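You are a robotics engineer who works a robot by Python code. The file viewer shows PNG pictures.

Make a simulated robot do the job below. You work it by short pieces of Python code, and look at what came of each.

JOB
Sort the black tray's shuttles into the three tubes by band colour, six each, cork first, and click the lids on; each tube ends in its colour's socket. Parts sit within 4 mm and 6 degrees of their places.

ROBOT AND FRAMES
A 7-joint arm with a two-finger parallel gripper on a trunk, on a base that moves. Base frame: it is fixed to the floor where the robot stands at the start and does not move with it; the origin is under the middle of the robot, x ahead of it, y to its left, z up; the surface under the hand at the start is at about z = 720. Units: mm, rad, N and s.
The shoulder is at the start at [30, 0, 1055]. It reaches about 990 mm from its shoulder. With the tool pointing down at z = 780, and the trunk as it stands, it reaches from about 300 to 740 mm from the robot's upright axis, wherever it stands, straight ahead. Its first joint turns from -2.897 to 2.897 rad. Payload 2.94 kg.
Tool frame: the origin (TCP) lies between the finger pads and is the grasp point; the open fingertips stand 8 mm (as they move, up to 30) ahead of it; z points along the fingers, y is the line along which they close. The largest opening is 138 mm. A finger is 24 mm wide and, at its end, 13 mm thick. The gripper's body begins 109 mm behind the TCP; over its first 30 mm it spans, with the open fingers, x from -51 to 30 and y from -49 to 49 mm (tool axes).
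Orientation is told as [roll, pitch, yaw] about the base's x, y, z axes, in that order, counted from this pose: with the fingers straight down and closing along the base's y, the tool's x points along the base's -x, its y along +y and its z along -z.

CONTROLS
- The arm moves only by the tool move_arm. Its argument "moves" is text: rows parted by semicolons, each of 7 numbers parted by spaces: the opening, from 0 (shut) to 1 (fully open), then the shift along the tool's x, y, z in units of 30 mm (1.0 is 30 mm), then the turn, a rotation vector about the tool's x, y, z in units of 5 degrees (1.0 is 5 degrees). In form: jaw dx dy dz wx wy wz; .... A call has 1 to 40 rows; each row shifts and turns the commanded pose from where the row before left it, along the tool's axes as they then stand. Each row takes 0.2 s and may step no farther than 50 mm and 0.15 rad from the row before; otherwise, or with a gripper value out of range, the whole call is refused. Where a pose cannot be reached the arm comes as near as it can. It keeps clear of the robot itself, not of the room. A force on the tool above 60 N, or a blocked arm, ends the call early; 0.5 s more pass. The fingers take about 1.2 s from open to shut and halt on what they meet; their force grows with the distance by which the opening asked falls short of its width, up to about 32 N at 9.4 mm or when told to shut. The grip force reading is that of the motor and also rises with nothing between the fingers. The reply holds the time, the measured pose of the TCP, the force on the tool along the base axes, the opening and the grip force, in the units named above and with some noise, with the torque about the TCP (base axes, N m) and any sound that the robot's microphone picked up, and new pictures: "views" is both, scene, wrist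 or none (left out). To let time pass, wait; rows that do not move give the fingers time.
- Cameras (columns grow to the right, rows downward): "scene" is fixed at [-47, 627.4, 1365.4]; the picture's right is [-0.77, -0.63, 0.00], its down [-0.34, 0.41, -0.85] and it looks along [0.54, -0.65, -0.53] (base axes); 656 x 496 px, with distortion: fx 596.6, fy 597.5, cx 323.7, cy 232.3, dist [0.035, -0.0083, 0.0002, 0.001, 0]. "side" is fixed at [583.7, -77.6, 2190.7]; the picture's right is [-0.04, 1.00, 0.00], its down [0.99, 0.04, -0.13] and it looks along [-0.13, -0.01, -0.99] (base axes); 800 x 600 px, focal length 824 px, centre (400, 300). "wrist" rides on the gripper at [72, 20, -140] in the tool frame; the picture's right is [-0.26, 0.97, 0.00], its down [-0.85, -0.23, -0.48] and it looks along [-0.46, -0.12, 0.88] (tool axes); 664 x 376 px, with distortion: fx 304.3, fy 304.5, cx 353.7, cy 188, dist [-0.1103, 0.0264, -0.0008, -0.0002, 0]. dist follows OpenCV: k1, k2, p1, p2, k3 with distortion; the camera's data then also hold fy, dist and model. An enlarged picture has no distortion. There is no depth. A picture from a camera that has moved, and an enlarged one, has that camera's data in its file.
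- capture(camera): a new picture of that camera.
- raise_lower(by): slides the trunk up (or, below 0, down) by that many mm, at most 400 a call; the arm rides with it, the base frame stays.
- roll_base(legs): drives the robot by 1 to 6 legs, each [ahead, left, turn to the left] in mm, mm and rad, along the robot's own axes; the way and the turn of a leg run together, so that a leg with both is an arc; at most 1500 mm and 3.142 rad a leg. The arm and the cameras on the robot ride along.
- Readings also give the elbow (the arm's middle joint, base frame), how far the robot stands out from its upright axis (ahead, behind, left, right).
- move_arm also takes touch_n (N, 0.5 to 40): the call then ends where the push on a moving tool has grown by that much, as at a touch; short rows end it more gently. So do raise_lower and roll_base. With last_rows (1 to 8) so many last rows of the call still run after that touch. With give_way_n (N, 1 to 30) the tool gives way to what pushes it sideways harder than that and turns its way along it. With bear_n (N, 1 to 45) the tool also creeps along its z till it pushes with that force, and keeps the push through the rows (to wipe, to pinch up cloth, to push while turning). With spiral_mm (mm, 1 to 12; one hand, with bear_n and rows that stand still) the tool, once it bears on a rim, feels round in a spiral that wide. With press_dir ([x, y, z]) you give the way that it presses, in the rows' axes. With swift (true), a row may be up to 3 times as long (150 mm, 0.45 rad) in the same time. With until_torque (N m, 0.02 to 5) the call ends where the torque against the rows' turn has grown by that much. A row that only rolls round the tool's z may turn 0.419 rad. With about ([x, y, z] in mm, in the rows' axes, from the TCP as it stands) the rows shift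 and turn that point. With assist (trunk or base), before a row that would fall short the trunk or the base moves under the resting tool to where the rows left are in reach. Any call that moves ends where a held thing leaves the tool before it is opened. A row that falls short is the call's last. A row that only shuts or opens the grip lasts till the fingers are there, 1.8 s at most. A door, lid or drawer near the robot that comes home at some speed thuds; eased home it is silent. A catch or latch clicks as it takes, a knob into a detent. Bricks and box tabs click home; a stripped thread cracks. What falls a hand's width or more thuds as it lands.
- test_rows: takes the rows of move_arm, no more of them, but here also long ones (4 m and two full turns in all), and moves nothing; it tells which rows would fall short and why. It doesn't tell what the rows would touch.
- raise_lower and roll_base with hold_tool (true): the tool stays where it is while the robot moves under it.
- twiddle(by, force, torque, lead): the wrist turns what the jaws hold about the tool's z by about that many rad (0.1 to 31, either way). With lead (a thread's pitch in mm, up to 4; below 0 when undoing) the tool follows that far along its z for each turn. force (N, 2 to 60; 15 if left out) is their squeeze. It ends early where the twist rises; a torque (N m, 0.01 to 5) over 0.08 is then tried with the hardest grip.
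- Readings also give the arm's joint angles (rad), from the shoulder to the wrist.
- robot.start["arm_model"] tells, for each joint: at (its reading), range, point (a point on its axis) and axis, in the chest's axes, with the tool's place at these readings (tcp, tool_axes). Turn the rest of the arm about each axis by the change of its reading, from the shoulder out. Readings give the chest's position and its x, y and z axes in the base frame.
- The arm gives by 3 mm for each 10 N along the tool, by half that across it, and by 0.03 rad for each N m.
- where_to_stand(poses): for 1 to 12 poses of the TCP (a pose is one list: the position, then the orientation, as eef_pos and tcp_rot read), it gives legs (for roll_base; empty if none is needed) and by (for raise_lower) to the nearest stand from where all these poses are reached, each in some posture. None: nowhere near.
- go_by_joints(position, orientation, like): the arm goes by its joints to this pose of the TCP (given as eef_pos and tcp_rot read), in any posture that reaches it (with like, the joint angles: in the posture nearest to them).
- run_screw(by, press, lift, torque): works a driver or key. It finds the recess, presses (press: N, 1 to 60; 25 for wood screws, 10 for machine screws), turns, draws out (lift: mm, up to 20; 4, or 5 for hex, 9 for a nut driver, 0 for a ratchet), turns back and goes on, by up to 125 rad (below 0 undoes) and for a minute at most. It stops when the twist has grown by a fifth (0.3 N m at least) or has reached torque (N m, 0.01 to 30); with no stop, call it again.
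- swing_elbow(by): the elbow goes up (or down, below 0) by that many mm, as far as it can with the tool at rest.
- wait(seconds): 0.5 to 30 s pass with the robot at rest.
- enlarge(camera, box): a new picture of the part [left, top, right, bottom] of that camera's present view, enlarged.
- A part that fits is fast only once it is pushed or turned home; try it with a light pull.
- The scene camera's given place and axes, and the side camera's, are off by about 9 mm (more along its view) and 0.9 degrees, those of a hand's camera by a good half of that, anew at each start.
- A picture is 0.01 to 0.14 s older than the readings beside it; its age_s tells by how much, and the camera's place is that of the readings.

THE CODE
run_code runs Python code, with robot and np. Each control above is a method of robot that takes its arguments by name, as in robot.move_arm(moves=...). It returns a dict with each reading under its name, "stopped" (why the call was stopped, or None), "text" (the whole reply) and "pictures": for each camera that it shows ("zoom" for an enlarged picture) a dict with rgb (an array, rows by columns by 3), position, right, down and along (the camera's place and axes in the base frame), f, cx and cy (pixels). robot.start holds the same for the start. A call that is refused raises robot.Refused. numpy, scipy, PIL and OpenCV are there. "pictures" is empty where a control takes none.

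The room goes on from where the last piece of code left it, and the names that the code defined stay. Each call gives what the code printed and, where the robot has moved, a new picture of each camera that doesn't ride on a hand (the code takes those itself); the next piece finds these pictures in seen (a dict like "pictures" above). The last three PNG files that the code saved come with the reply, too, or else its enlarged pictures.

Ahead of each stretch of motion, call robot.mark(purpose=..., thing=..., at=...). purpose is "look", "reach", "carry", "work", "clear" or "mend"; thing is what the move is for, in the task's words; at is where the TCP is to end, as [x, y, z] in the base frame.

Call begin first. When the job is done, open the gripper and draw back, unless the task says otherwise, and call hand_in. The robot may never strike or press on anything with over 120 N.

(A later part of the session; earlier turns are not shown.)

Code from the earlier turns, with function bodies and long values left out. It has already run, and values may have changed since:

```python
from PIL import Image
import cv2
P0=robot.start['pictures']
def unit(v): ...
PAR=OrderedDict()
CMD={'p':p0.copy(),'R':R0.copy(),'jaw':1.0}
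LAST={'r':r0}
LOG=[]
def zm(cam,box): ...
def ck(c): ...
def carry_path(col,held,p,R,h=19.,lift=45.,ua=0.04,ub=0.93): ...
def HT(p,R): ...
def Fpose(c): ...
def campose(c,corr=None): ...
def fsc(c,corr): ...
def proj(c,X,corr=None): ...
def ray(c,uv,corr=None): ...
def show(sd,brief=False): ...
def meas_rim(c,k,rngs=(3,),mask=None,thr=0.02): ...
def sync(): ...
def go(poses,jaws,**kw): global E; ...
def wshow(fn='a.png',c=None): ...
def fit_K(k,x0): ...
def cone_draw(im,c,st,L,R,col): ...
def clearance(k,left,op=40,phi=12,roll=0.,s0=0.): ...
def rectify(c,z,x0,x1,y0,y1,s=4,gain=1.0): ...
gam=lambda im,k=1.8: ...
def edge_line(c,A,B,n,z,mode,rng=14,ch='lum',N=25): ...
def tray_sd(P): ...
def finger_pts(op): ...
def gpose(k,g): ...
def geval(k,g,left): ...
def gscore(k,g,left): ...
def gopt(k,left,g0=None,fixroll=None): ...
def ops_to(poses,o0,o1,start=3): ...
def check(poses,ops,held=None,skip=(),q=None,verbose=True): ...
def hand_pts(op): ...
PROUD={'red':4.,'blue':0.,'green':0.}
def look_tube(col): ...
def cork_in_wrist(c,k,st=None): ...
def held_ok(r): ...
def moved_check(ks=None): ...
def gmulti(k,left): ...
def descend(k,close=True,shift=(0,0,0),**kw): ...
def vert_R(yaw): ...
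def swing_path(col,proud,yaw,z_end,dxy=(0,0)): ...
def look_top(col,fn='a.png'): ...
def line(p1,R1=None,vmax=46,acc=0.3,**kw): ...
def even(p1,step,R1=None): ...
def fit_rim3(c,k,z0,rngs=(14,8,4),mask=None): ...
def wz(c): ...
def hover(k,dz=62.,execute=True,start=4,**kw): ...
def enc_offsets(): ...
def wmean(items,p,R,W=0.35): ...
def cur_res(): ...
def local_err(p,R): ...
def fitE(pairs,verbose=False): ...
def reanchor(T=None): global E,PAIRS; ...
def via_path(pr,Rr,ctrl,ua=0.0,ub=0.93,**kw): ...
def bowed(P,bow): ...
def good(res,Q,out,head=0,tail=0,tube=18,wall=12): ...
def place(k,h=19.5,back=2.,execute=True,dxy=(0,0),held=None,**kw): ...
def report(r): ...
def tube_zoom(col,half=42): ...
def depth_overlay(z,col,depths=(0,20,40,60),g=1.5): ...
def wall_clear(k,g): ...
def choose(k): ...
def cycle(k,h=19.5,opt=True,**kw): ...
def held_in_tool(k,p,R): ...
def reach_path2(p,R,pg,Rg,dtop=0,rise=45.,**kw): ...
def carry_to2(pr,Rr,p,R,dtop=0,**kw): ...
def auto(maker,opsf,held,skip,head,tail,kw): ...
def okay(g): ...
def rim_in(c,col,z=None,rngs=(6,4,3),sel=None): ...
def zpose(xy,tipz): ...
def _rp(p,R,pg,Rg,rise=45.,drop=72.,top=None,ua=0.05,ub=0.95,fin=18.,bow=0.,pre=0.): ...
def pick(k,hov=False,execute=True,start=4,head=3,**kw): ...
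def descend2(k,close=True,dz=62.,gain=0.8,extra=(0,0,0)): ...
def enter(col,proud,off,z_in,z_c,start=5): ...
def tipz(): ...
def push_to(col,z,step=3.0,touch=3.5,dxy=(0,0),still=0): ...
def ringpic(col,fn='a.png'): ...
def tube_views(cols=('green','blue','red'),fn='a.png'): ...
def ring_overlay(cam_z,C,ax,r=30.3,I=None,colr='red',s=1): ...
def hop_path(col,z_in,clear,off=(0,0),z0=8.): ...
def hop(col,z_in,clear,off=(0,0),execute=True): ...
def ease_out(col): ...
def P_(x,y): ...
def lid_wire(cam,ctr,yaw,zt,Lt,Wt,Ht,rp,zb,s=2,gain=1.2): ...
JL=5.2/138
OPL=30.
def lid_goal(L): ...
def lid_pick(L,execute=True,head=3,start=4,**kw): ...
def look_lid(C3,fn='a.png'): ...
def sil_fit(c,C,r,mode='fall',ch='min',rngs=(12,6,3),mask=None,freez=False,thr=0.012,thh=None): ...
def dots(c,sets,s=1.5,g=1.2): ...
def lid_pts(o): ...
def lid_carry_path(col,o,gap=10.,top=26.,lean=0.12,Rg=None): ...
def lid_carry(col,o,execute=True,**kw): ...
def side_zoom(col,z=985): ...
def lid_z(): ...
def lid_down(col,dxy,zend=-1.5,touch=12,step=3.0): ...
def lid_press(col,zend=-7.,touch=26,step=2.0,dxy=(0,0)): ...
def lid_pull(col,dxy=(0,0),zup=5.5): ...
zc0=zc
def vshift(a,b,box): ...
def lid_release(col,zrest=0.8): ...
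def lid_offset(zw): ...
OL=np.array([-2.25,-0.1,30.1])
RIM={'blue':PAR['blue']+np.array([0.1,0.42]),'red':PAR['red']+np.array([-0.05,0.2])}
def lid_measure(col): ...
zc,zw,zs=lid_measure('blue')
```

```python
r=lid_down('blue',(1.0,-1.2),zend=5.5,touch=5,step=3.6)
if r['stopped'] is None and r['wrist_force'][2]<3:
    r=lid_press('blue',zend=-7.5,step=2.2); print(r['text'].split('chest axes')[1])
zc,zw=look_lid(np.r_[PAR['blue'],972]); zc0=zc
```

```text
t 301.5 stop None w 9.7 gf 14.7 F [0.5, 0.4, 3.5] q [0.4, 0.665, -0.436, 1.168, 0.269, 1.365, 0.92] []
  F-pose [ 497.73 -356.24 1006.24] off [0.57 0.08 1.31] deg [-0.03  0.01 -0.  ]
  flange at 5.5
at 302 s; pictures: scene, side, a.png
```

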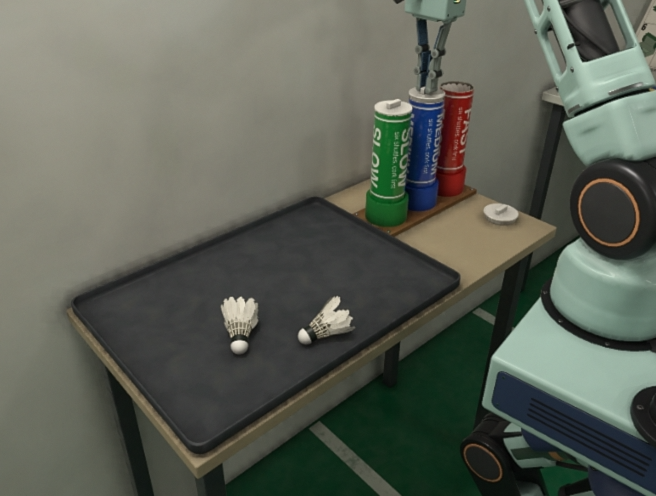

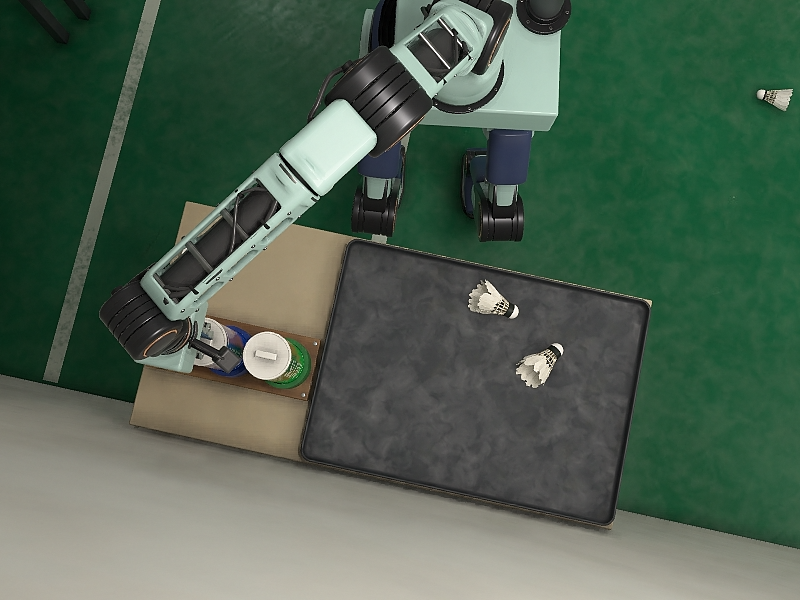

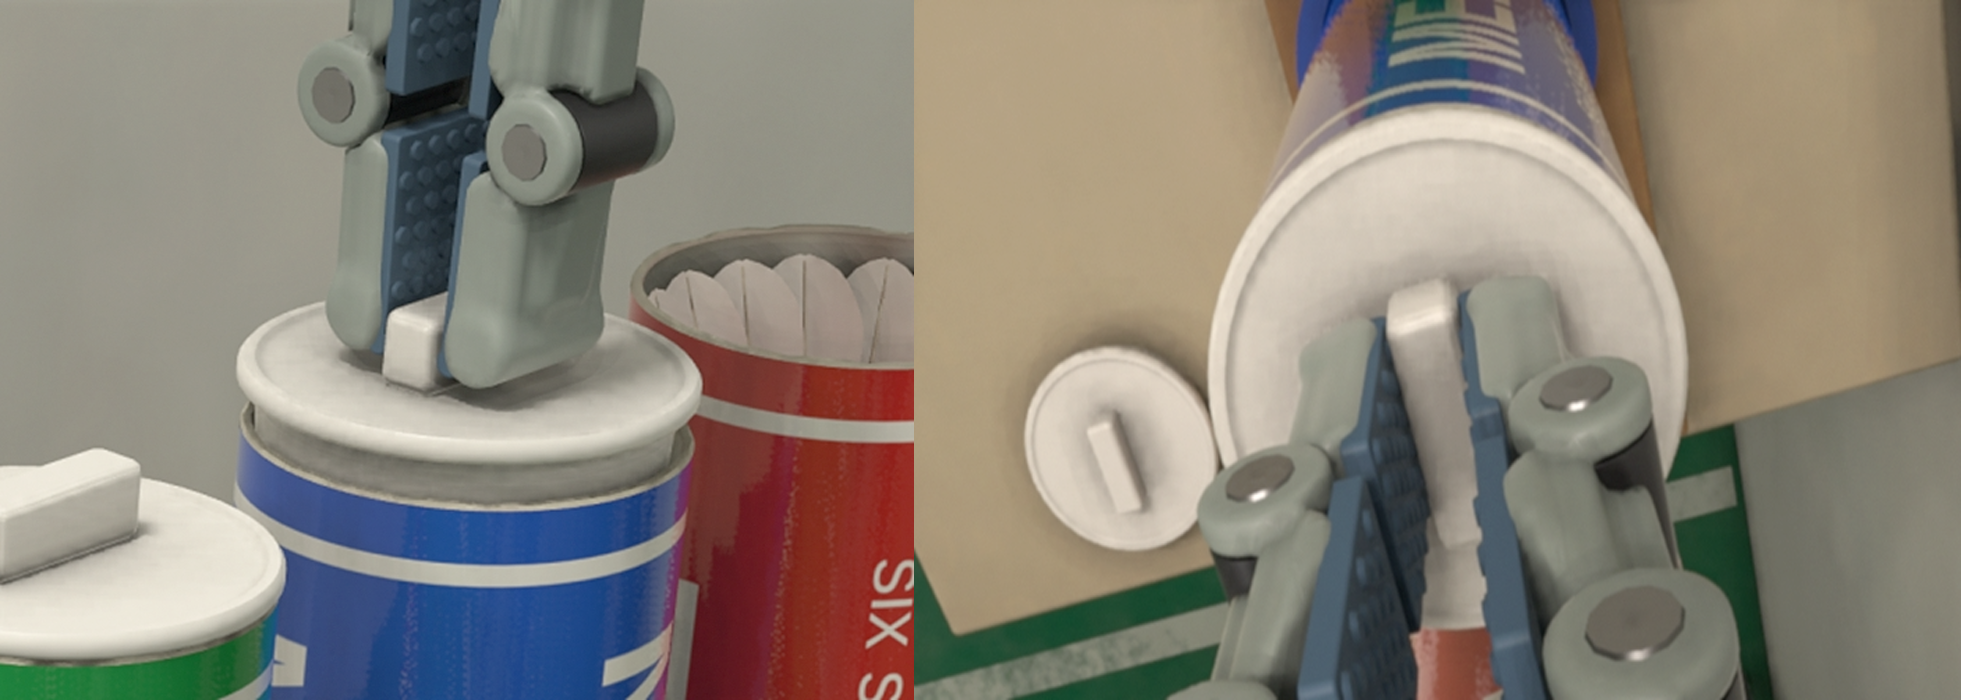

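```python
r=lid_press('blue',zend=-7.5,step=2.2,dxy=(-0.4,-0.2)); print(r['text'].split('chest axes')[1])
zc,zw=look_lid(np.r_[PAR['blue'],972]); zc0=zc
```

```text
t 303.0 stop None w 9.7 gf 14.4 F [0.3, 0.6, 15.5] q [0.398, 0.665, -0.436, 1.19, 0.269, 1.335, 0.916] ['heard: snap']
  F-pose [ 497.07 -355.86  999.84] off [0.3  0.66 7.91] deg [-0.33 -0.31 -0.04]
  flange at -7.5
: [[1.0, 0.0, 0.0013], [0.0, 1.0, -0.0009], [-0.0013, 0.0009, 1.0]]
heard: snap
stops so far: 1
at 303 s; pictures: scene, side, a.png
```

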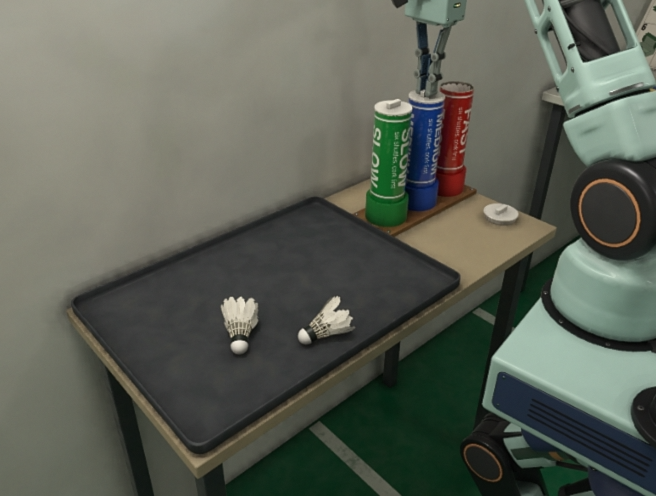

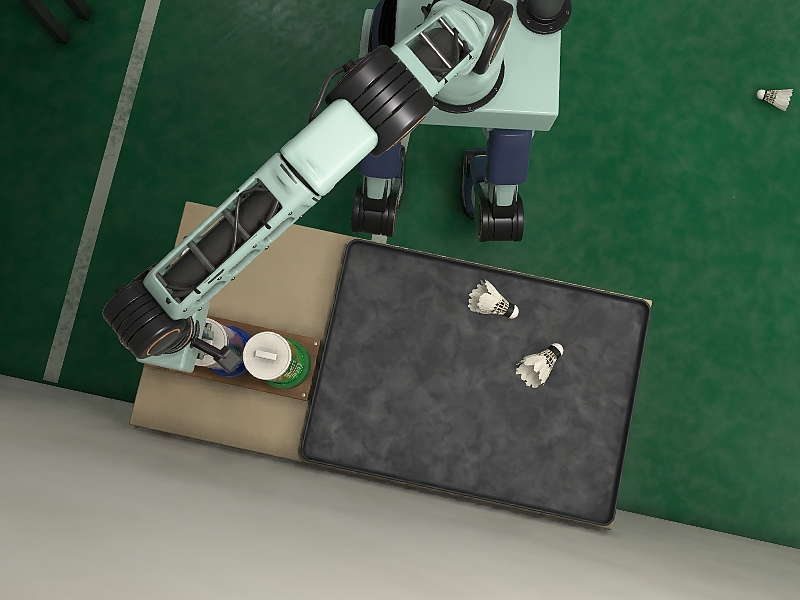

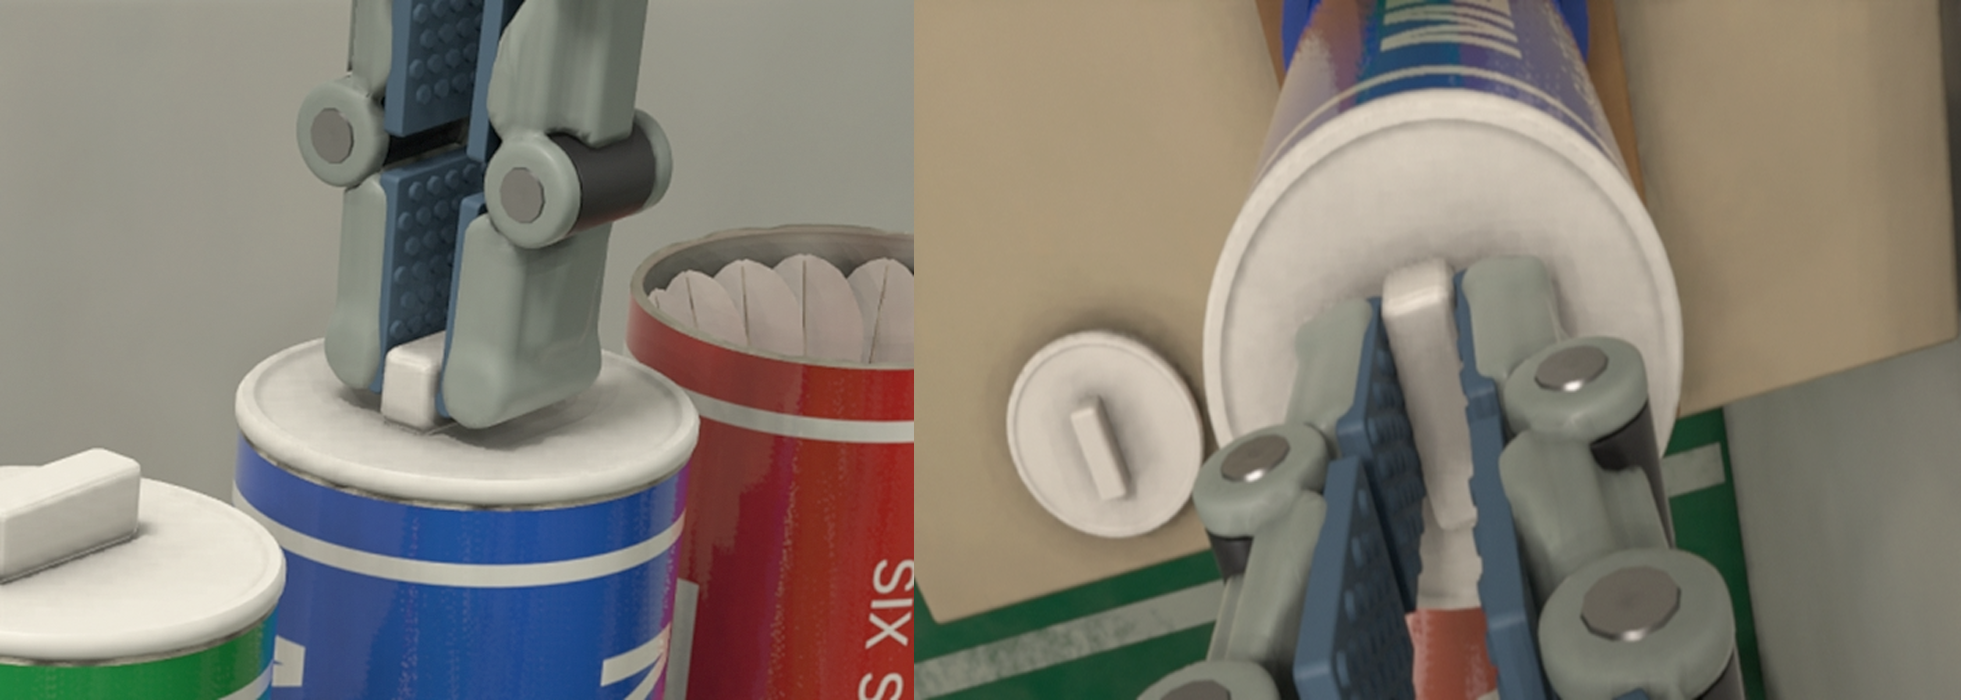

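```python
r=lid_pull('blue',(-0.2,-0.1),zup=5.0)
zc,zw=look_lid(np.r_[PAR['blue'],972])
a=vshift(zc0,zc,(190,300,260,345)); b=vshift(zc0,zc,(210,385,480,450)); print('lid px',a,'tube px',b)
if a[1]<-8 and abs(a[1]-b[1])<=3:
    r=lid_release('blue',zrest=0.5); PROUD['blue']=13.
    zc,zw=look_lid(np.r_[PAR['blue'],972],fn='b.png'); print('lid px',vshift(zc0,zc,(190,300,260,345)),'tube px',vshift(zc0,zc,(210,385,480,450)))
    ps=lid_pick('L3',execute=False,pre=14.,rise=30.,head=3,start=0,drop=50.,fin=14.)
```

```text
t 304.1 stop None w 9.7 gf 14.5 F [0.14, -0.3, -0.53] q [0.4, 0.663, -0.436, 1.178, 0.267, 1.354, 0.918] []
  F-pose [ 497.86 -357.45 1002.96] off [ 1.29 -0.83 -1.46] deg [-0.05  0.   -0.07]
lid px (np.int64(2), np.int64(-15), 0.99) tube px (np.int64(3), np.int64(-14), 0.99)
t 305.4 stop None w 30.4 gf 0.0 F [0.33, -0.02, 0.38] q [0.398, 0.665, -0.436, 1.189, 0.269, 1.344, 0.918] []
  F-pose [ 497.11 -357.61  999.11] off [ 0.39 -0.84 -0.82] deg [-0.01 -0.03  0.02]
lid px (np.int64(0), np.int64(0), 1.0) tube px (np.int64(0), np.int64(0), 1.0)
L3 target [ 333.37 -429.14  764.7 ] local err [ 0.25 -0.04  0.43]
  plan {'bow': 0, 'dtop': 20} n 15 {'j2': 0.49, 'tube': 25.8, 'wall': 108.9, 'j6': 0.68, 'ik': 0.0, 'sh': 99.0, 'hs': 99.0}
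  every row is in reach
n 15 {'tube': (-4.8, 0), 'wall': (108.9, 0), 'sh': (99.0, 0), 'floor': (10.2, 14), 'held_sh': (99.0, 0), 'tray': (58.3, 14)} ikerr 0.0 min j6 0.68 end [ 0.95  0.78 -0.    1.68  0.    0.68  0.77]
[ 497. -357. 1005.] 30 -5 [ 0.64  0.63 -0.02  1.18  0.01  1.33  1.07]
[ 496. -357. 1021.] 30 6 [ 0.65  0.62 -0.01  1.15  0.01  1.37  1.07]
[ 481. -364. 1040.] 30 23 [ 0.67  0.59 -0.01  1.15  0.01  1.41  1.05]
[ 448. -378. 1042.] 30 34 [ 0.73  0.54 -0.01  1.22  0.01  1.38  0.99]
[ 413. -394. 1022.] 30 26 [ 0.79  0.5  -0.02  1.34  0.01  1.3   0.92]
[ 384. -407.  991.] 30 34 [ 0.84  0.49 -0.02  1.45  0.01  1.21  0.87]
[ 362. -416.  954.] 30 43 [ 0.89  0.51 -0.02  1.53  0.01  1.1   0.82]
[ 347. -423.  913.] 30 56 [ 0.92  0.54 -0.02  1.6   0.01  1.    0.79]
[ 338. -427.  872.] 30 61 [ 0.94  0.59 -0.01  1.64  0.01  0.9   0.77]
[ 334. -429.  838.] 30 62 [ 0.95  0.65 -0.01  1.67  0.01  0.83  0.77]
[ 333. -429.  812.] 30 61 [ 0.95  0.69 -0.01  1.68  0.01  0.78  0.77]
[ 333. -429.  796.] 30 56 [ 0.95  0.72 -0.01  1.68  0.01  0.74  0.77]
[ 333. -429.  783.] 30 53 [ 0.95  0.74 -0.01  1.68  0.01  0.72  0.77]
[ 333. -429.  770.] 30 52 [ 0.95  0.77 -0.    1.68  0.    0.69  0.77]
[ 333. -429.  764.] 30 52 [ 0.95  0.78 -0.    1.68  0.    0.68  0.77]
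at 305 s; pictures: scene, side, a.png, b.png
```

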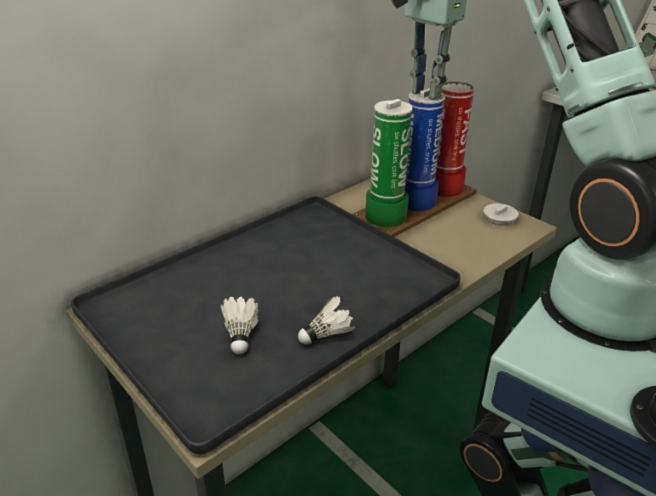

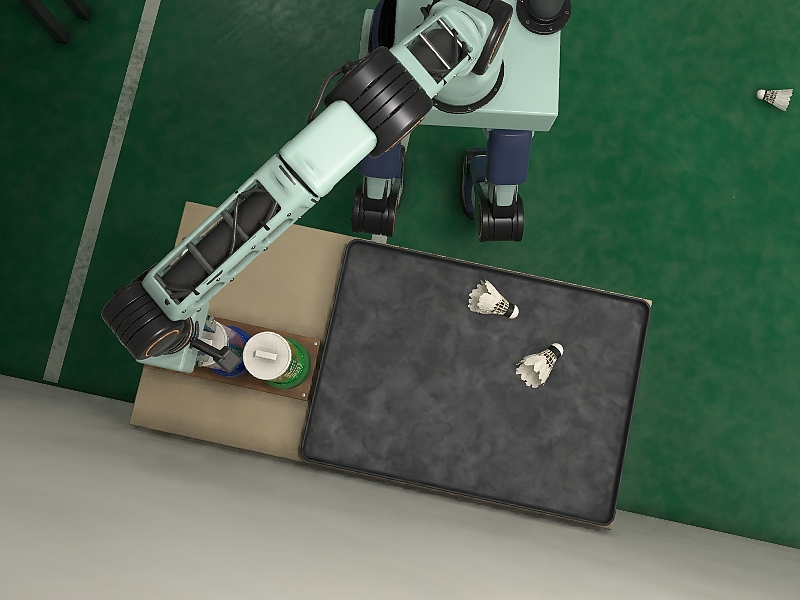

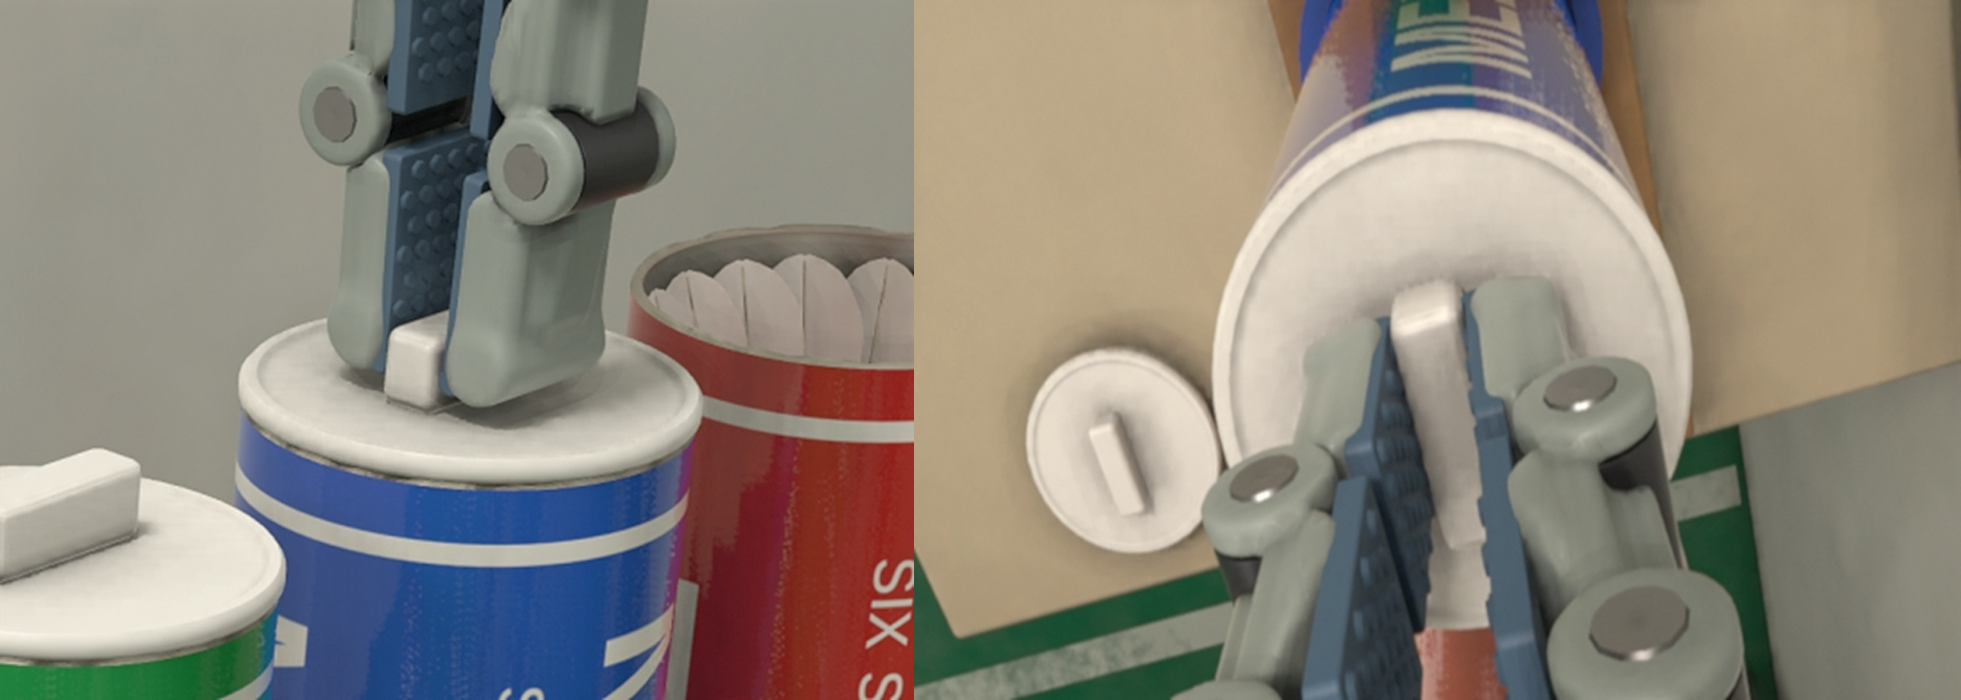

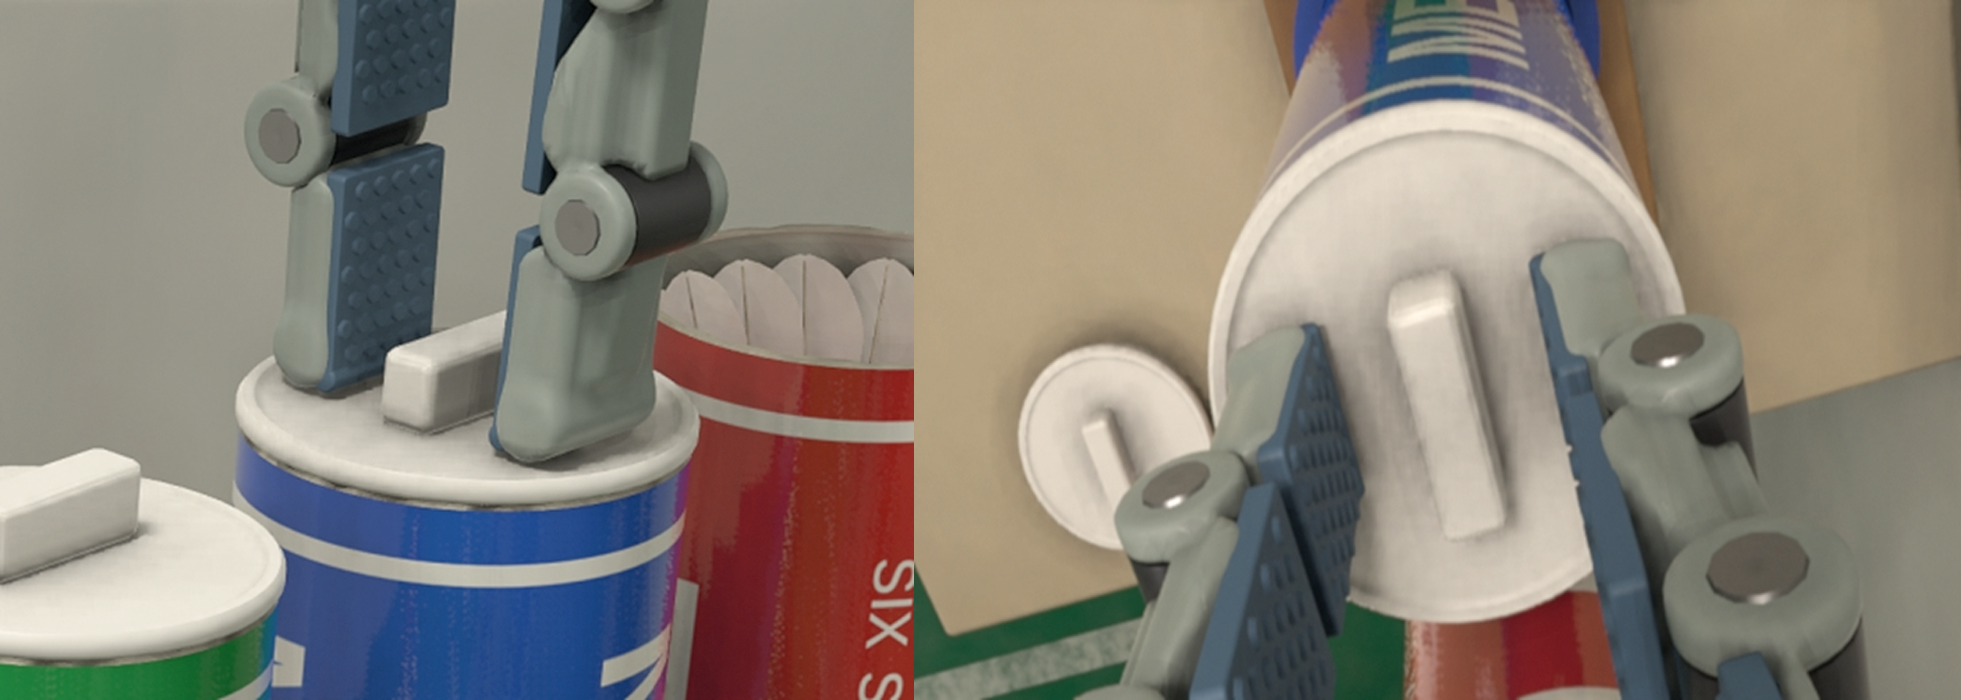

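```python
r=lid_pick('L3',pre=14.,rise=30.,head=3,start=0,drop=50.,fin=14.)
zc,zw=look_lid(np.r_[PAR['L3'],738],fn='c.png'); o=lid_offset(zw)
if r['stopped'] is None and 9<r['gripper_width']<11 and r['finger_force']>10 and np.abs(o[:2]).max()<4 and 28<o[2]<32:
    OL=o.copy()
    r=lid_carry('red',OL,top=22.,lean=0.16)
    zc,zw,zs=lid_measure('red')
```

```text
L3 target [ 333.37 -429.14  764.7 ] local err [ 0.25 -0.04  0.43]
  plan {'bow': 0, 'dtop': 20} n 15 {'j2': 0.49, 'tube': 25.8, 'wall': 108.9, 'j6': 0.68, 'ik': 0.0, 'sh': 99.0, 'hs': 99.0}
  every row is in reach
n 15 {'tube': (-4.8, 0), 'wall': (108.9, 0), 'sh': (99.0, 0), 'floor': (10.2, 14), 'held_sh': (99.0, 0), 'tray': (58.3, 14)} ikerr 0.0 min j6 0.68 end [ 0.95  0.78 -0.    1.68  0.    0.68  0.77]
t 309.5 stop None w 10.2 gf 14.4 F [0.15, 0.0, 0.08] q [0.689, 0.812, -0.367, 1.681, 0.4, 0.723, 0.476] []
  F-pose [ 331.94 -430.81  765.09] off [-1.18 -1.71  0.83] deg [ 0.01  0.02 -0.07]
  to target [-1.43 -1.67  0.39]
lid in tool [-0.77 -0.12 29.87] 73 0.44
n 14 {'tube': (24.8, 13), 'wall': (109.7, 13), 'sh': (99.0, 4), 'floor': (12.7, 0), 'held_sh': (99.0, 0), 'tray': (68.1, 0)} ikerr 0.0 min j6 0.69 end [ 0.79  0.82  0.    0.81 -0.    1.52  0.94]
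every row is in reach
lid clearance [71. 71. 71. 70. 73. 68. 60. 47. 34. 28. 35. 26. 15. 10.] j2 0.51
t 312.7 stop None w 10.2 gf 14.1 F [0.1, 0.3, -0.6] q [0.613, 0.853, -0.431, 0.792, 0.316, 1.546, 0.815] []
  F-pose [ 481.61 -451.86 1018.93] off [ 1.17 -0.42 -0.11] deg [ 0.08 -0.04 -0.15]
lid by chain [-0.36 -0.2  21.6 ]
scene lid [-0.78  2.37 21.6 ] 62 0.65 lateral 0.34 dir [0.9  0.44]
side lid [-0.65  1.15 21.6 ] 64 0.65 lateral -0.08
wrist lid [ 0.86 -0.51 21.56] 74 0.54 [-0.73 -0.03 29.87]
at 313 s; pictures: scene, side, c.png, a.png, b.png
```

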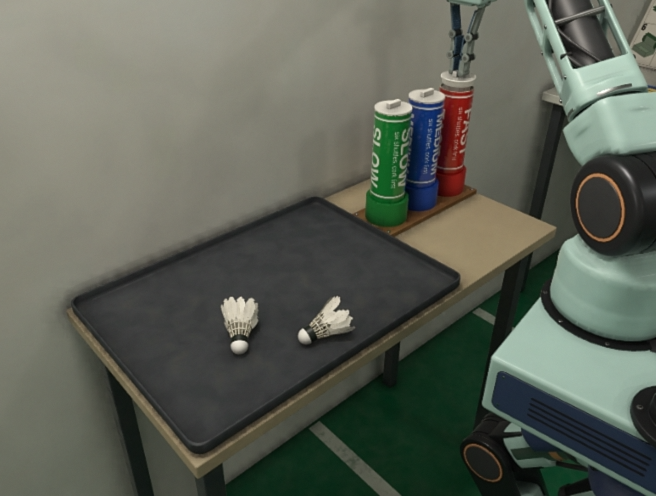

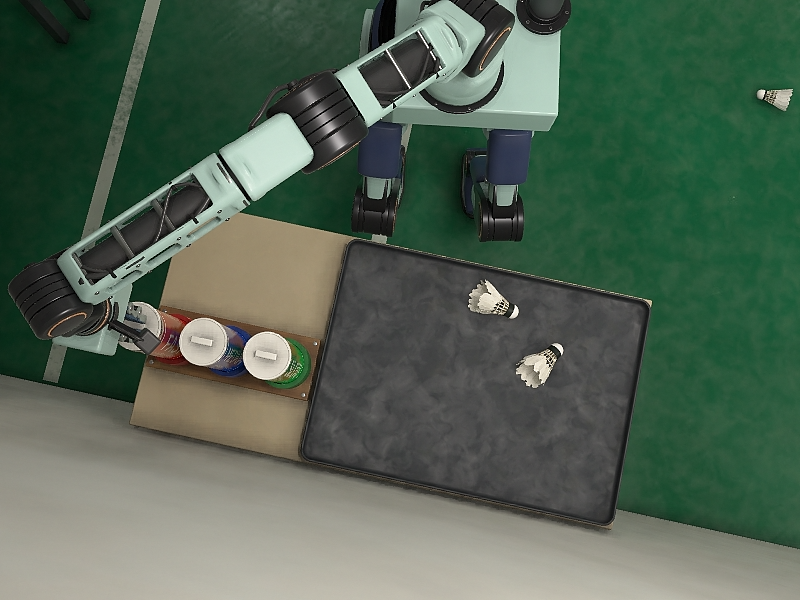

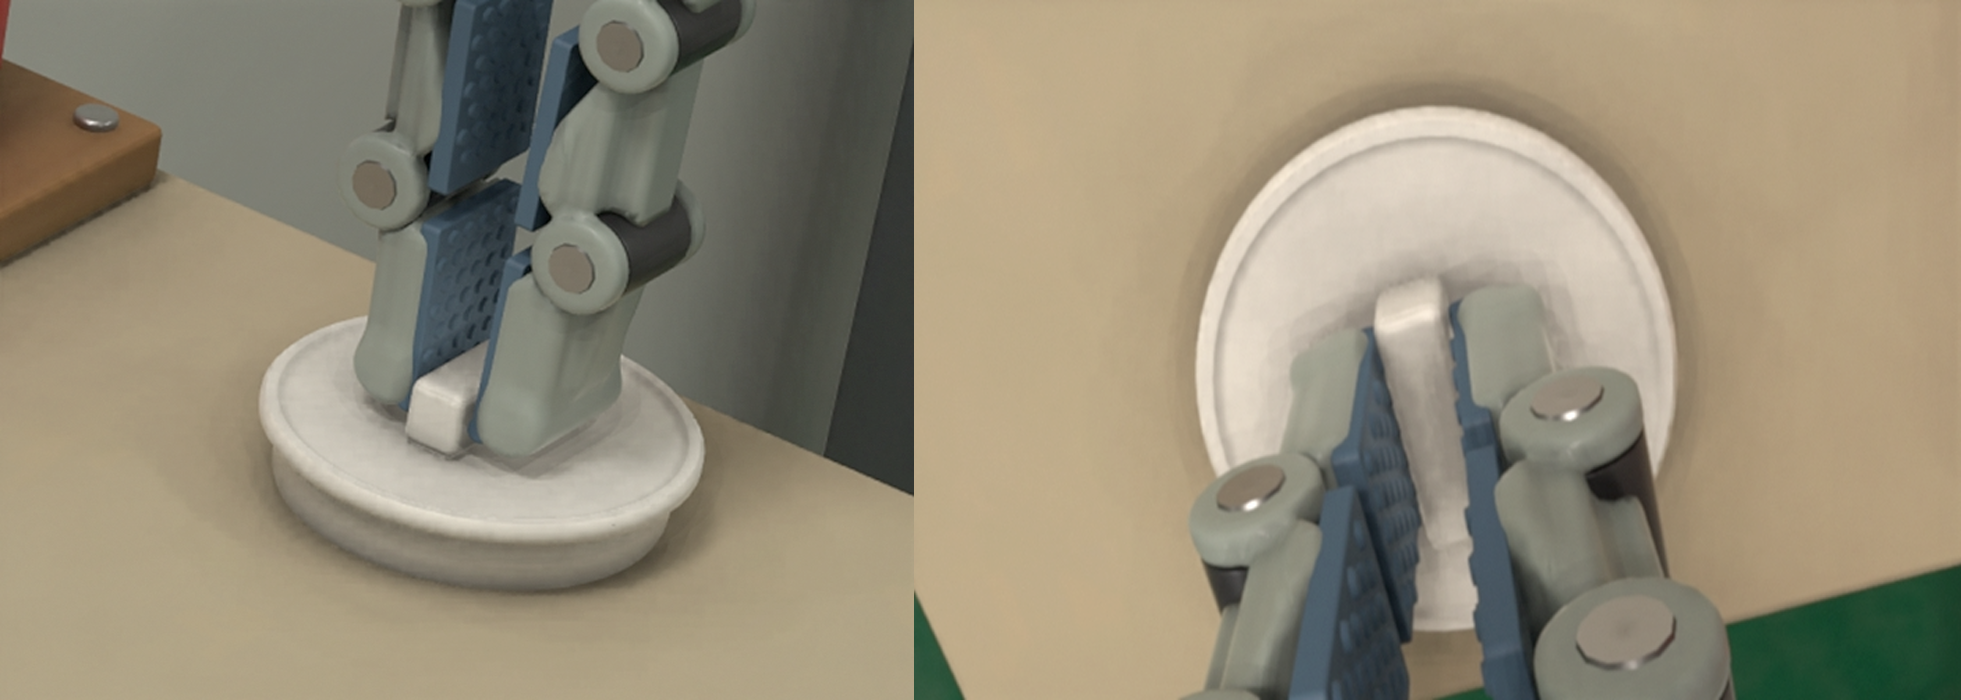

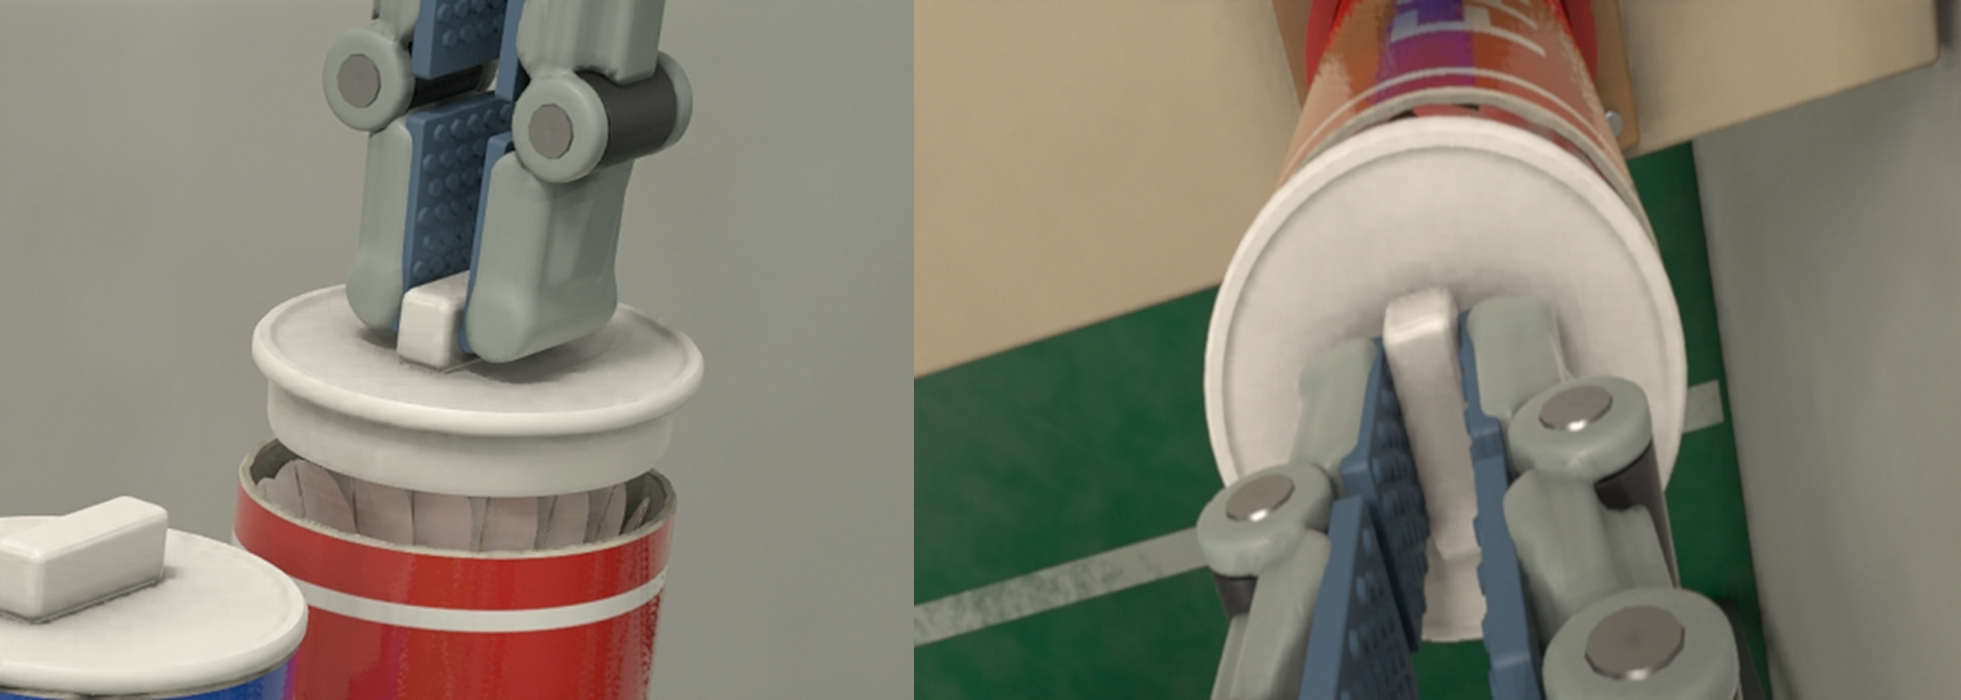

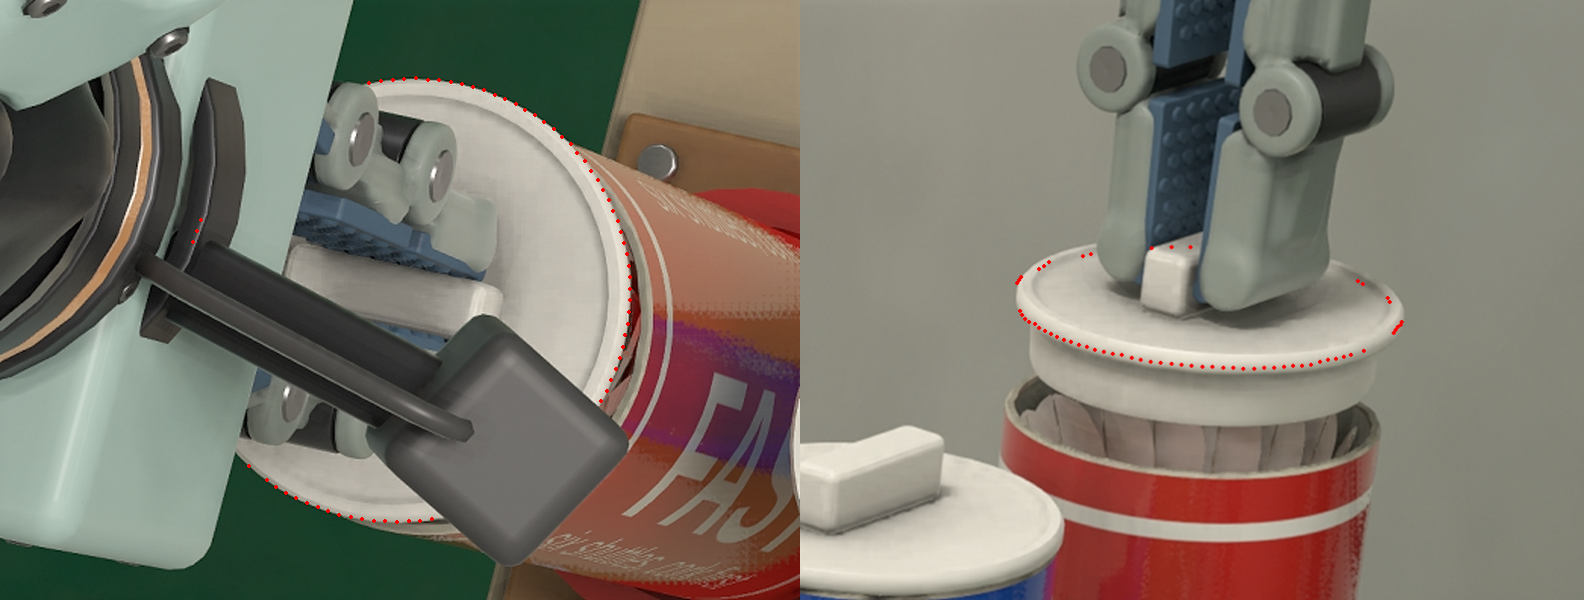

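```python
r=lid_down('red',(0.6,-0.5),zend=5.5,touch=7,step=3.6)
zc,zw=look_lid(np.r_[PAR['red'],972],fn='b.png')
if r['stopped'] is None and r['wrist_force'][2]<4.5:
    r=lid_press('red',zend=-7.5,step=2.2); print(r['text'].split('chest axes')[1])
    zc,zw=look_lid(np.r_[PAR['red'],972]); zc0=zc
```

```text
t 314.0 stop None w 10.3 gf 14.8 F [0.3, -0.4, 6.3] q [0.607, 0.852, -0.428, 0.826, 0.318, 1.515, 0.81] []
  F-pose [ 482.09 -452.46 1008.68] off [ 0.98 -0.46  3.99] deg [ 0.01 -0.05 -0.03]
  flange at 5.5
at 314 s; pictures: scene, side, b.png
```

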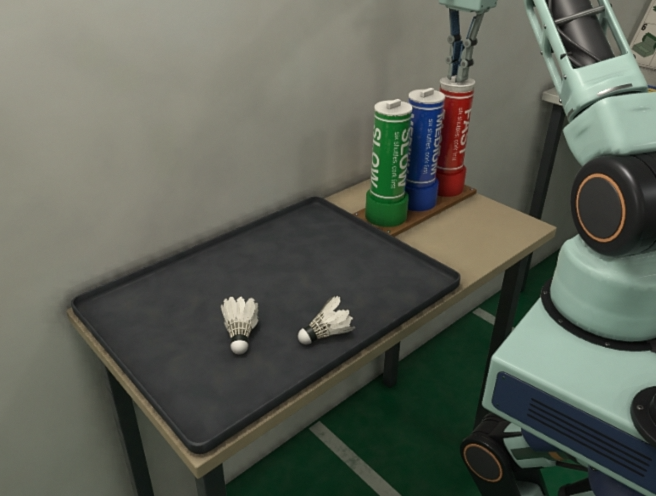

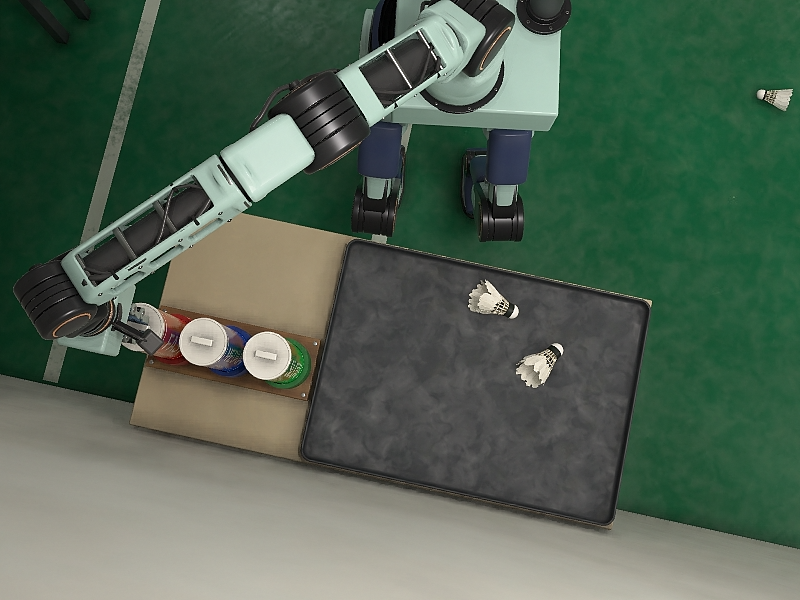

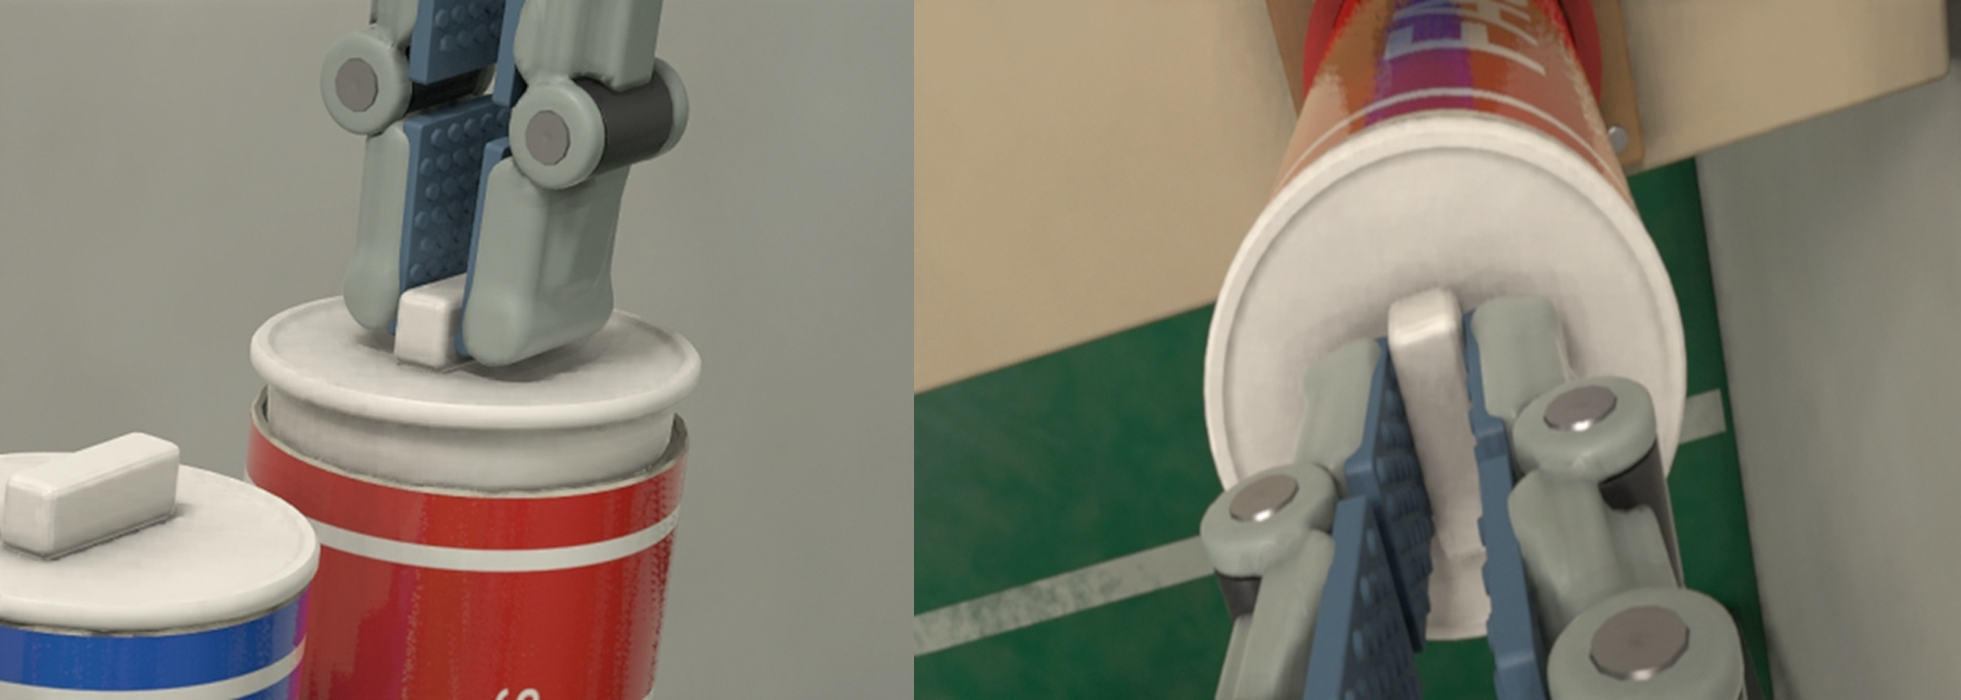

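```python
print(r['wrist_force'],r['ft_torque'])
for l in LOG[-16:]: print(l['time'],l['wrist_force'],l['ft_torque'])
uv=proj(dict(P0['scene'],cam='scene'),np.r_[PAR['red'],972]); z1=zm('scene',[uv[0]-22,uv[1]-17,uv[0]+22,uv[1]+16]); Image.fromarray(cv2.resize(gam(z1['rgb'],1.3),None,fx=2,fy=2,interpolation=cv2.INTER_CUBIC)).save('a.png')
zs=side_zoom('red',975); B=np.r_[RIM['red'],967.5]; Cl=np.r_[RIM['red'],967.5+11.5]
xd,n,e,md,okd=sil_fit(zs,Cl,35.39,mode='fall',rngs=(10,5,3),thr=0.03); print('side lid',xd-B,n,round(e,2)); Image.fromarray(dots(zs,[(md[okd],'red')],s=1.4)).save('b.png')
```

```text
[0.3, -0.4, 6.3] [0.18, 0.06, -0.01]
278.9 [-1.1, -1.3, 0.5] [-0.02, 0.02, 0.01]
283.4 [0.4, -0.5, 0.3] [0.03, -0.01, -0.03]
286.6 [0.4, 0.0, 0.2] [0.01, -0.01, 0.01]
289.0 [0.1, 0.2, 0.2] [0.01, 0.03, 0.0]
290.4 [-0.4, 0.2, 13.3] [-0.04, 0.04, -0.01]
291.4 [0.5, -0.4, -1.0] [-0.08, 0.01, 0.01]
292.7 [-0.7, 0.3, 2.2] [-0.02, -0.04, 0.0]
296.8 [0.0, 0.0, -1.3] [0.02, 0.0, 0.01]
300.1 [0.4, -0.2, 0.6] [0.01, 0.01, 0.01]
301.5 [0.5, 0.4, 3.5] [0.1, 0.04, 0.0]
303.0 [0.3, 0.6, 15.5] [-0.03, -0.02, 0.01]
304.1 [-0.1, 0.1, -1.3] [0.0, 0.01, 0.01]
305.4 [0.4, -0.7, -0.3] [-0.01, -0.02, -0.03]
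309.5 [0.1, 0.7, -0.5] [-0.01, 0.0, 0.01]
312.7 [0.1, 0.3, -0.6] [-0.03, 0.01, 0.04]
314.0 [0.3, -0.4, 6.3] [0.18, 0.06, -0.01]
side lid [-0.37  2.16 11.5 ] 65 0.73
at 314 s; pictures: a.png, b.png
```

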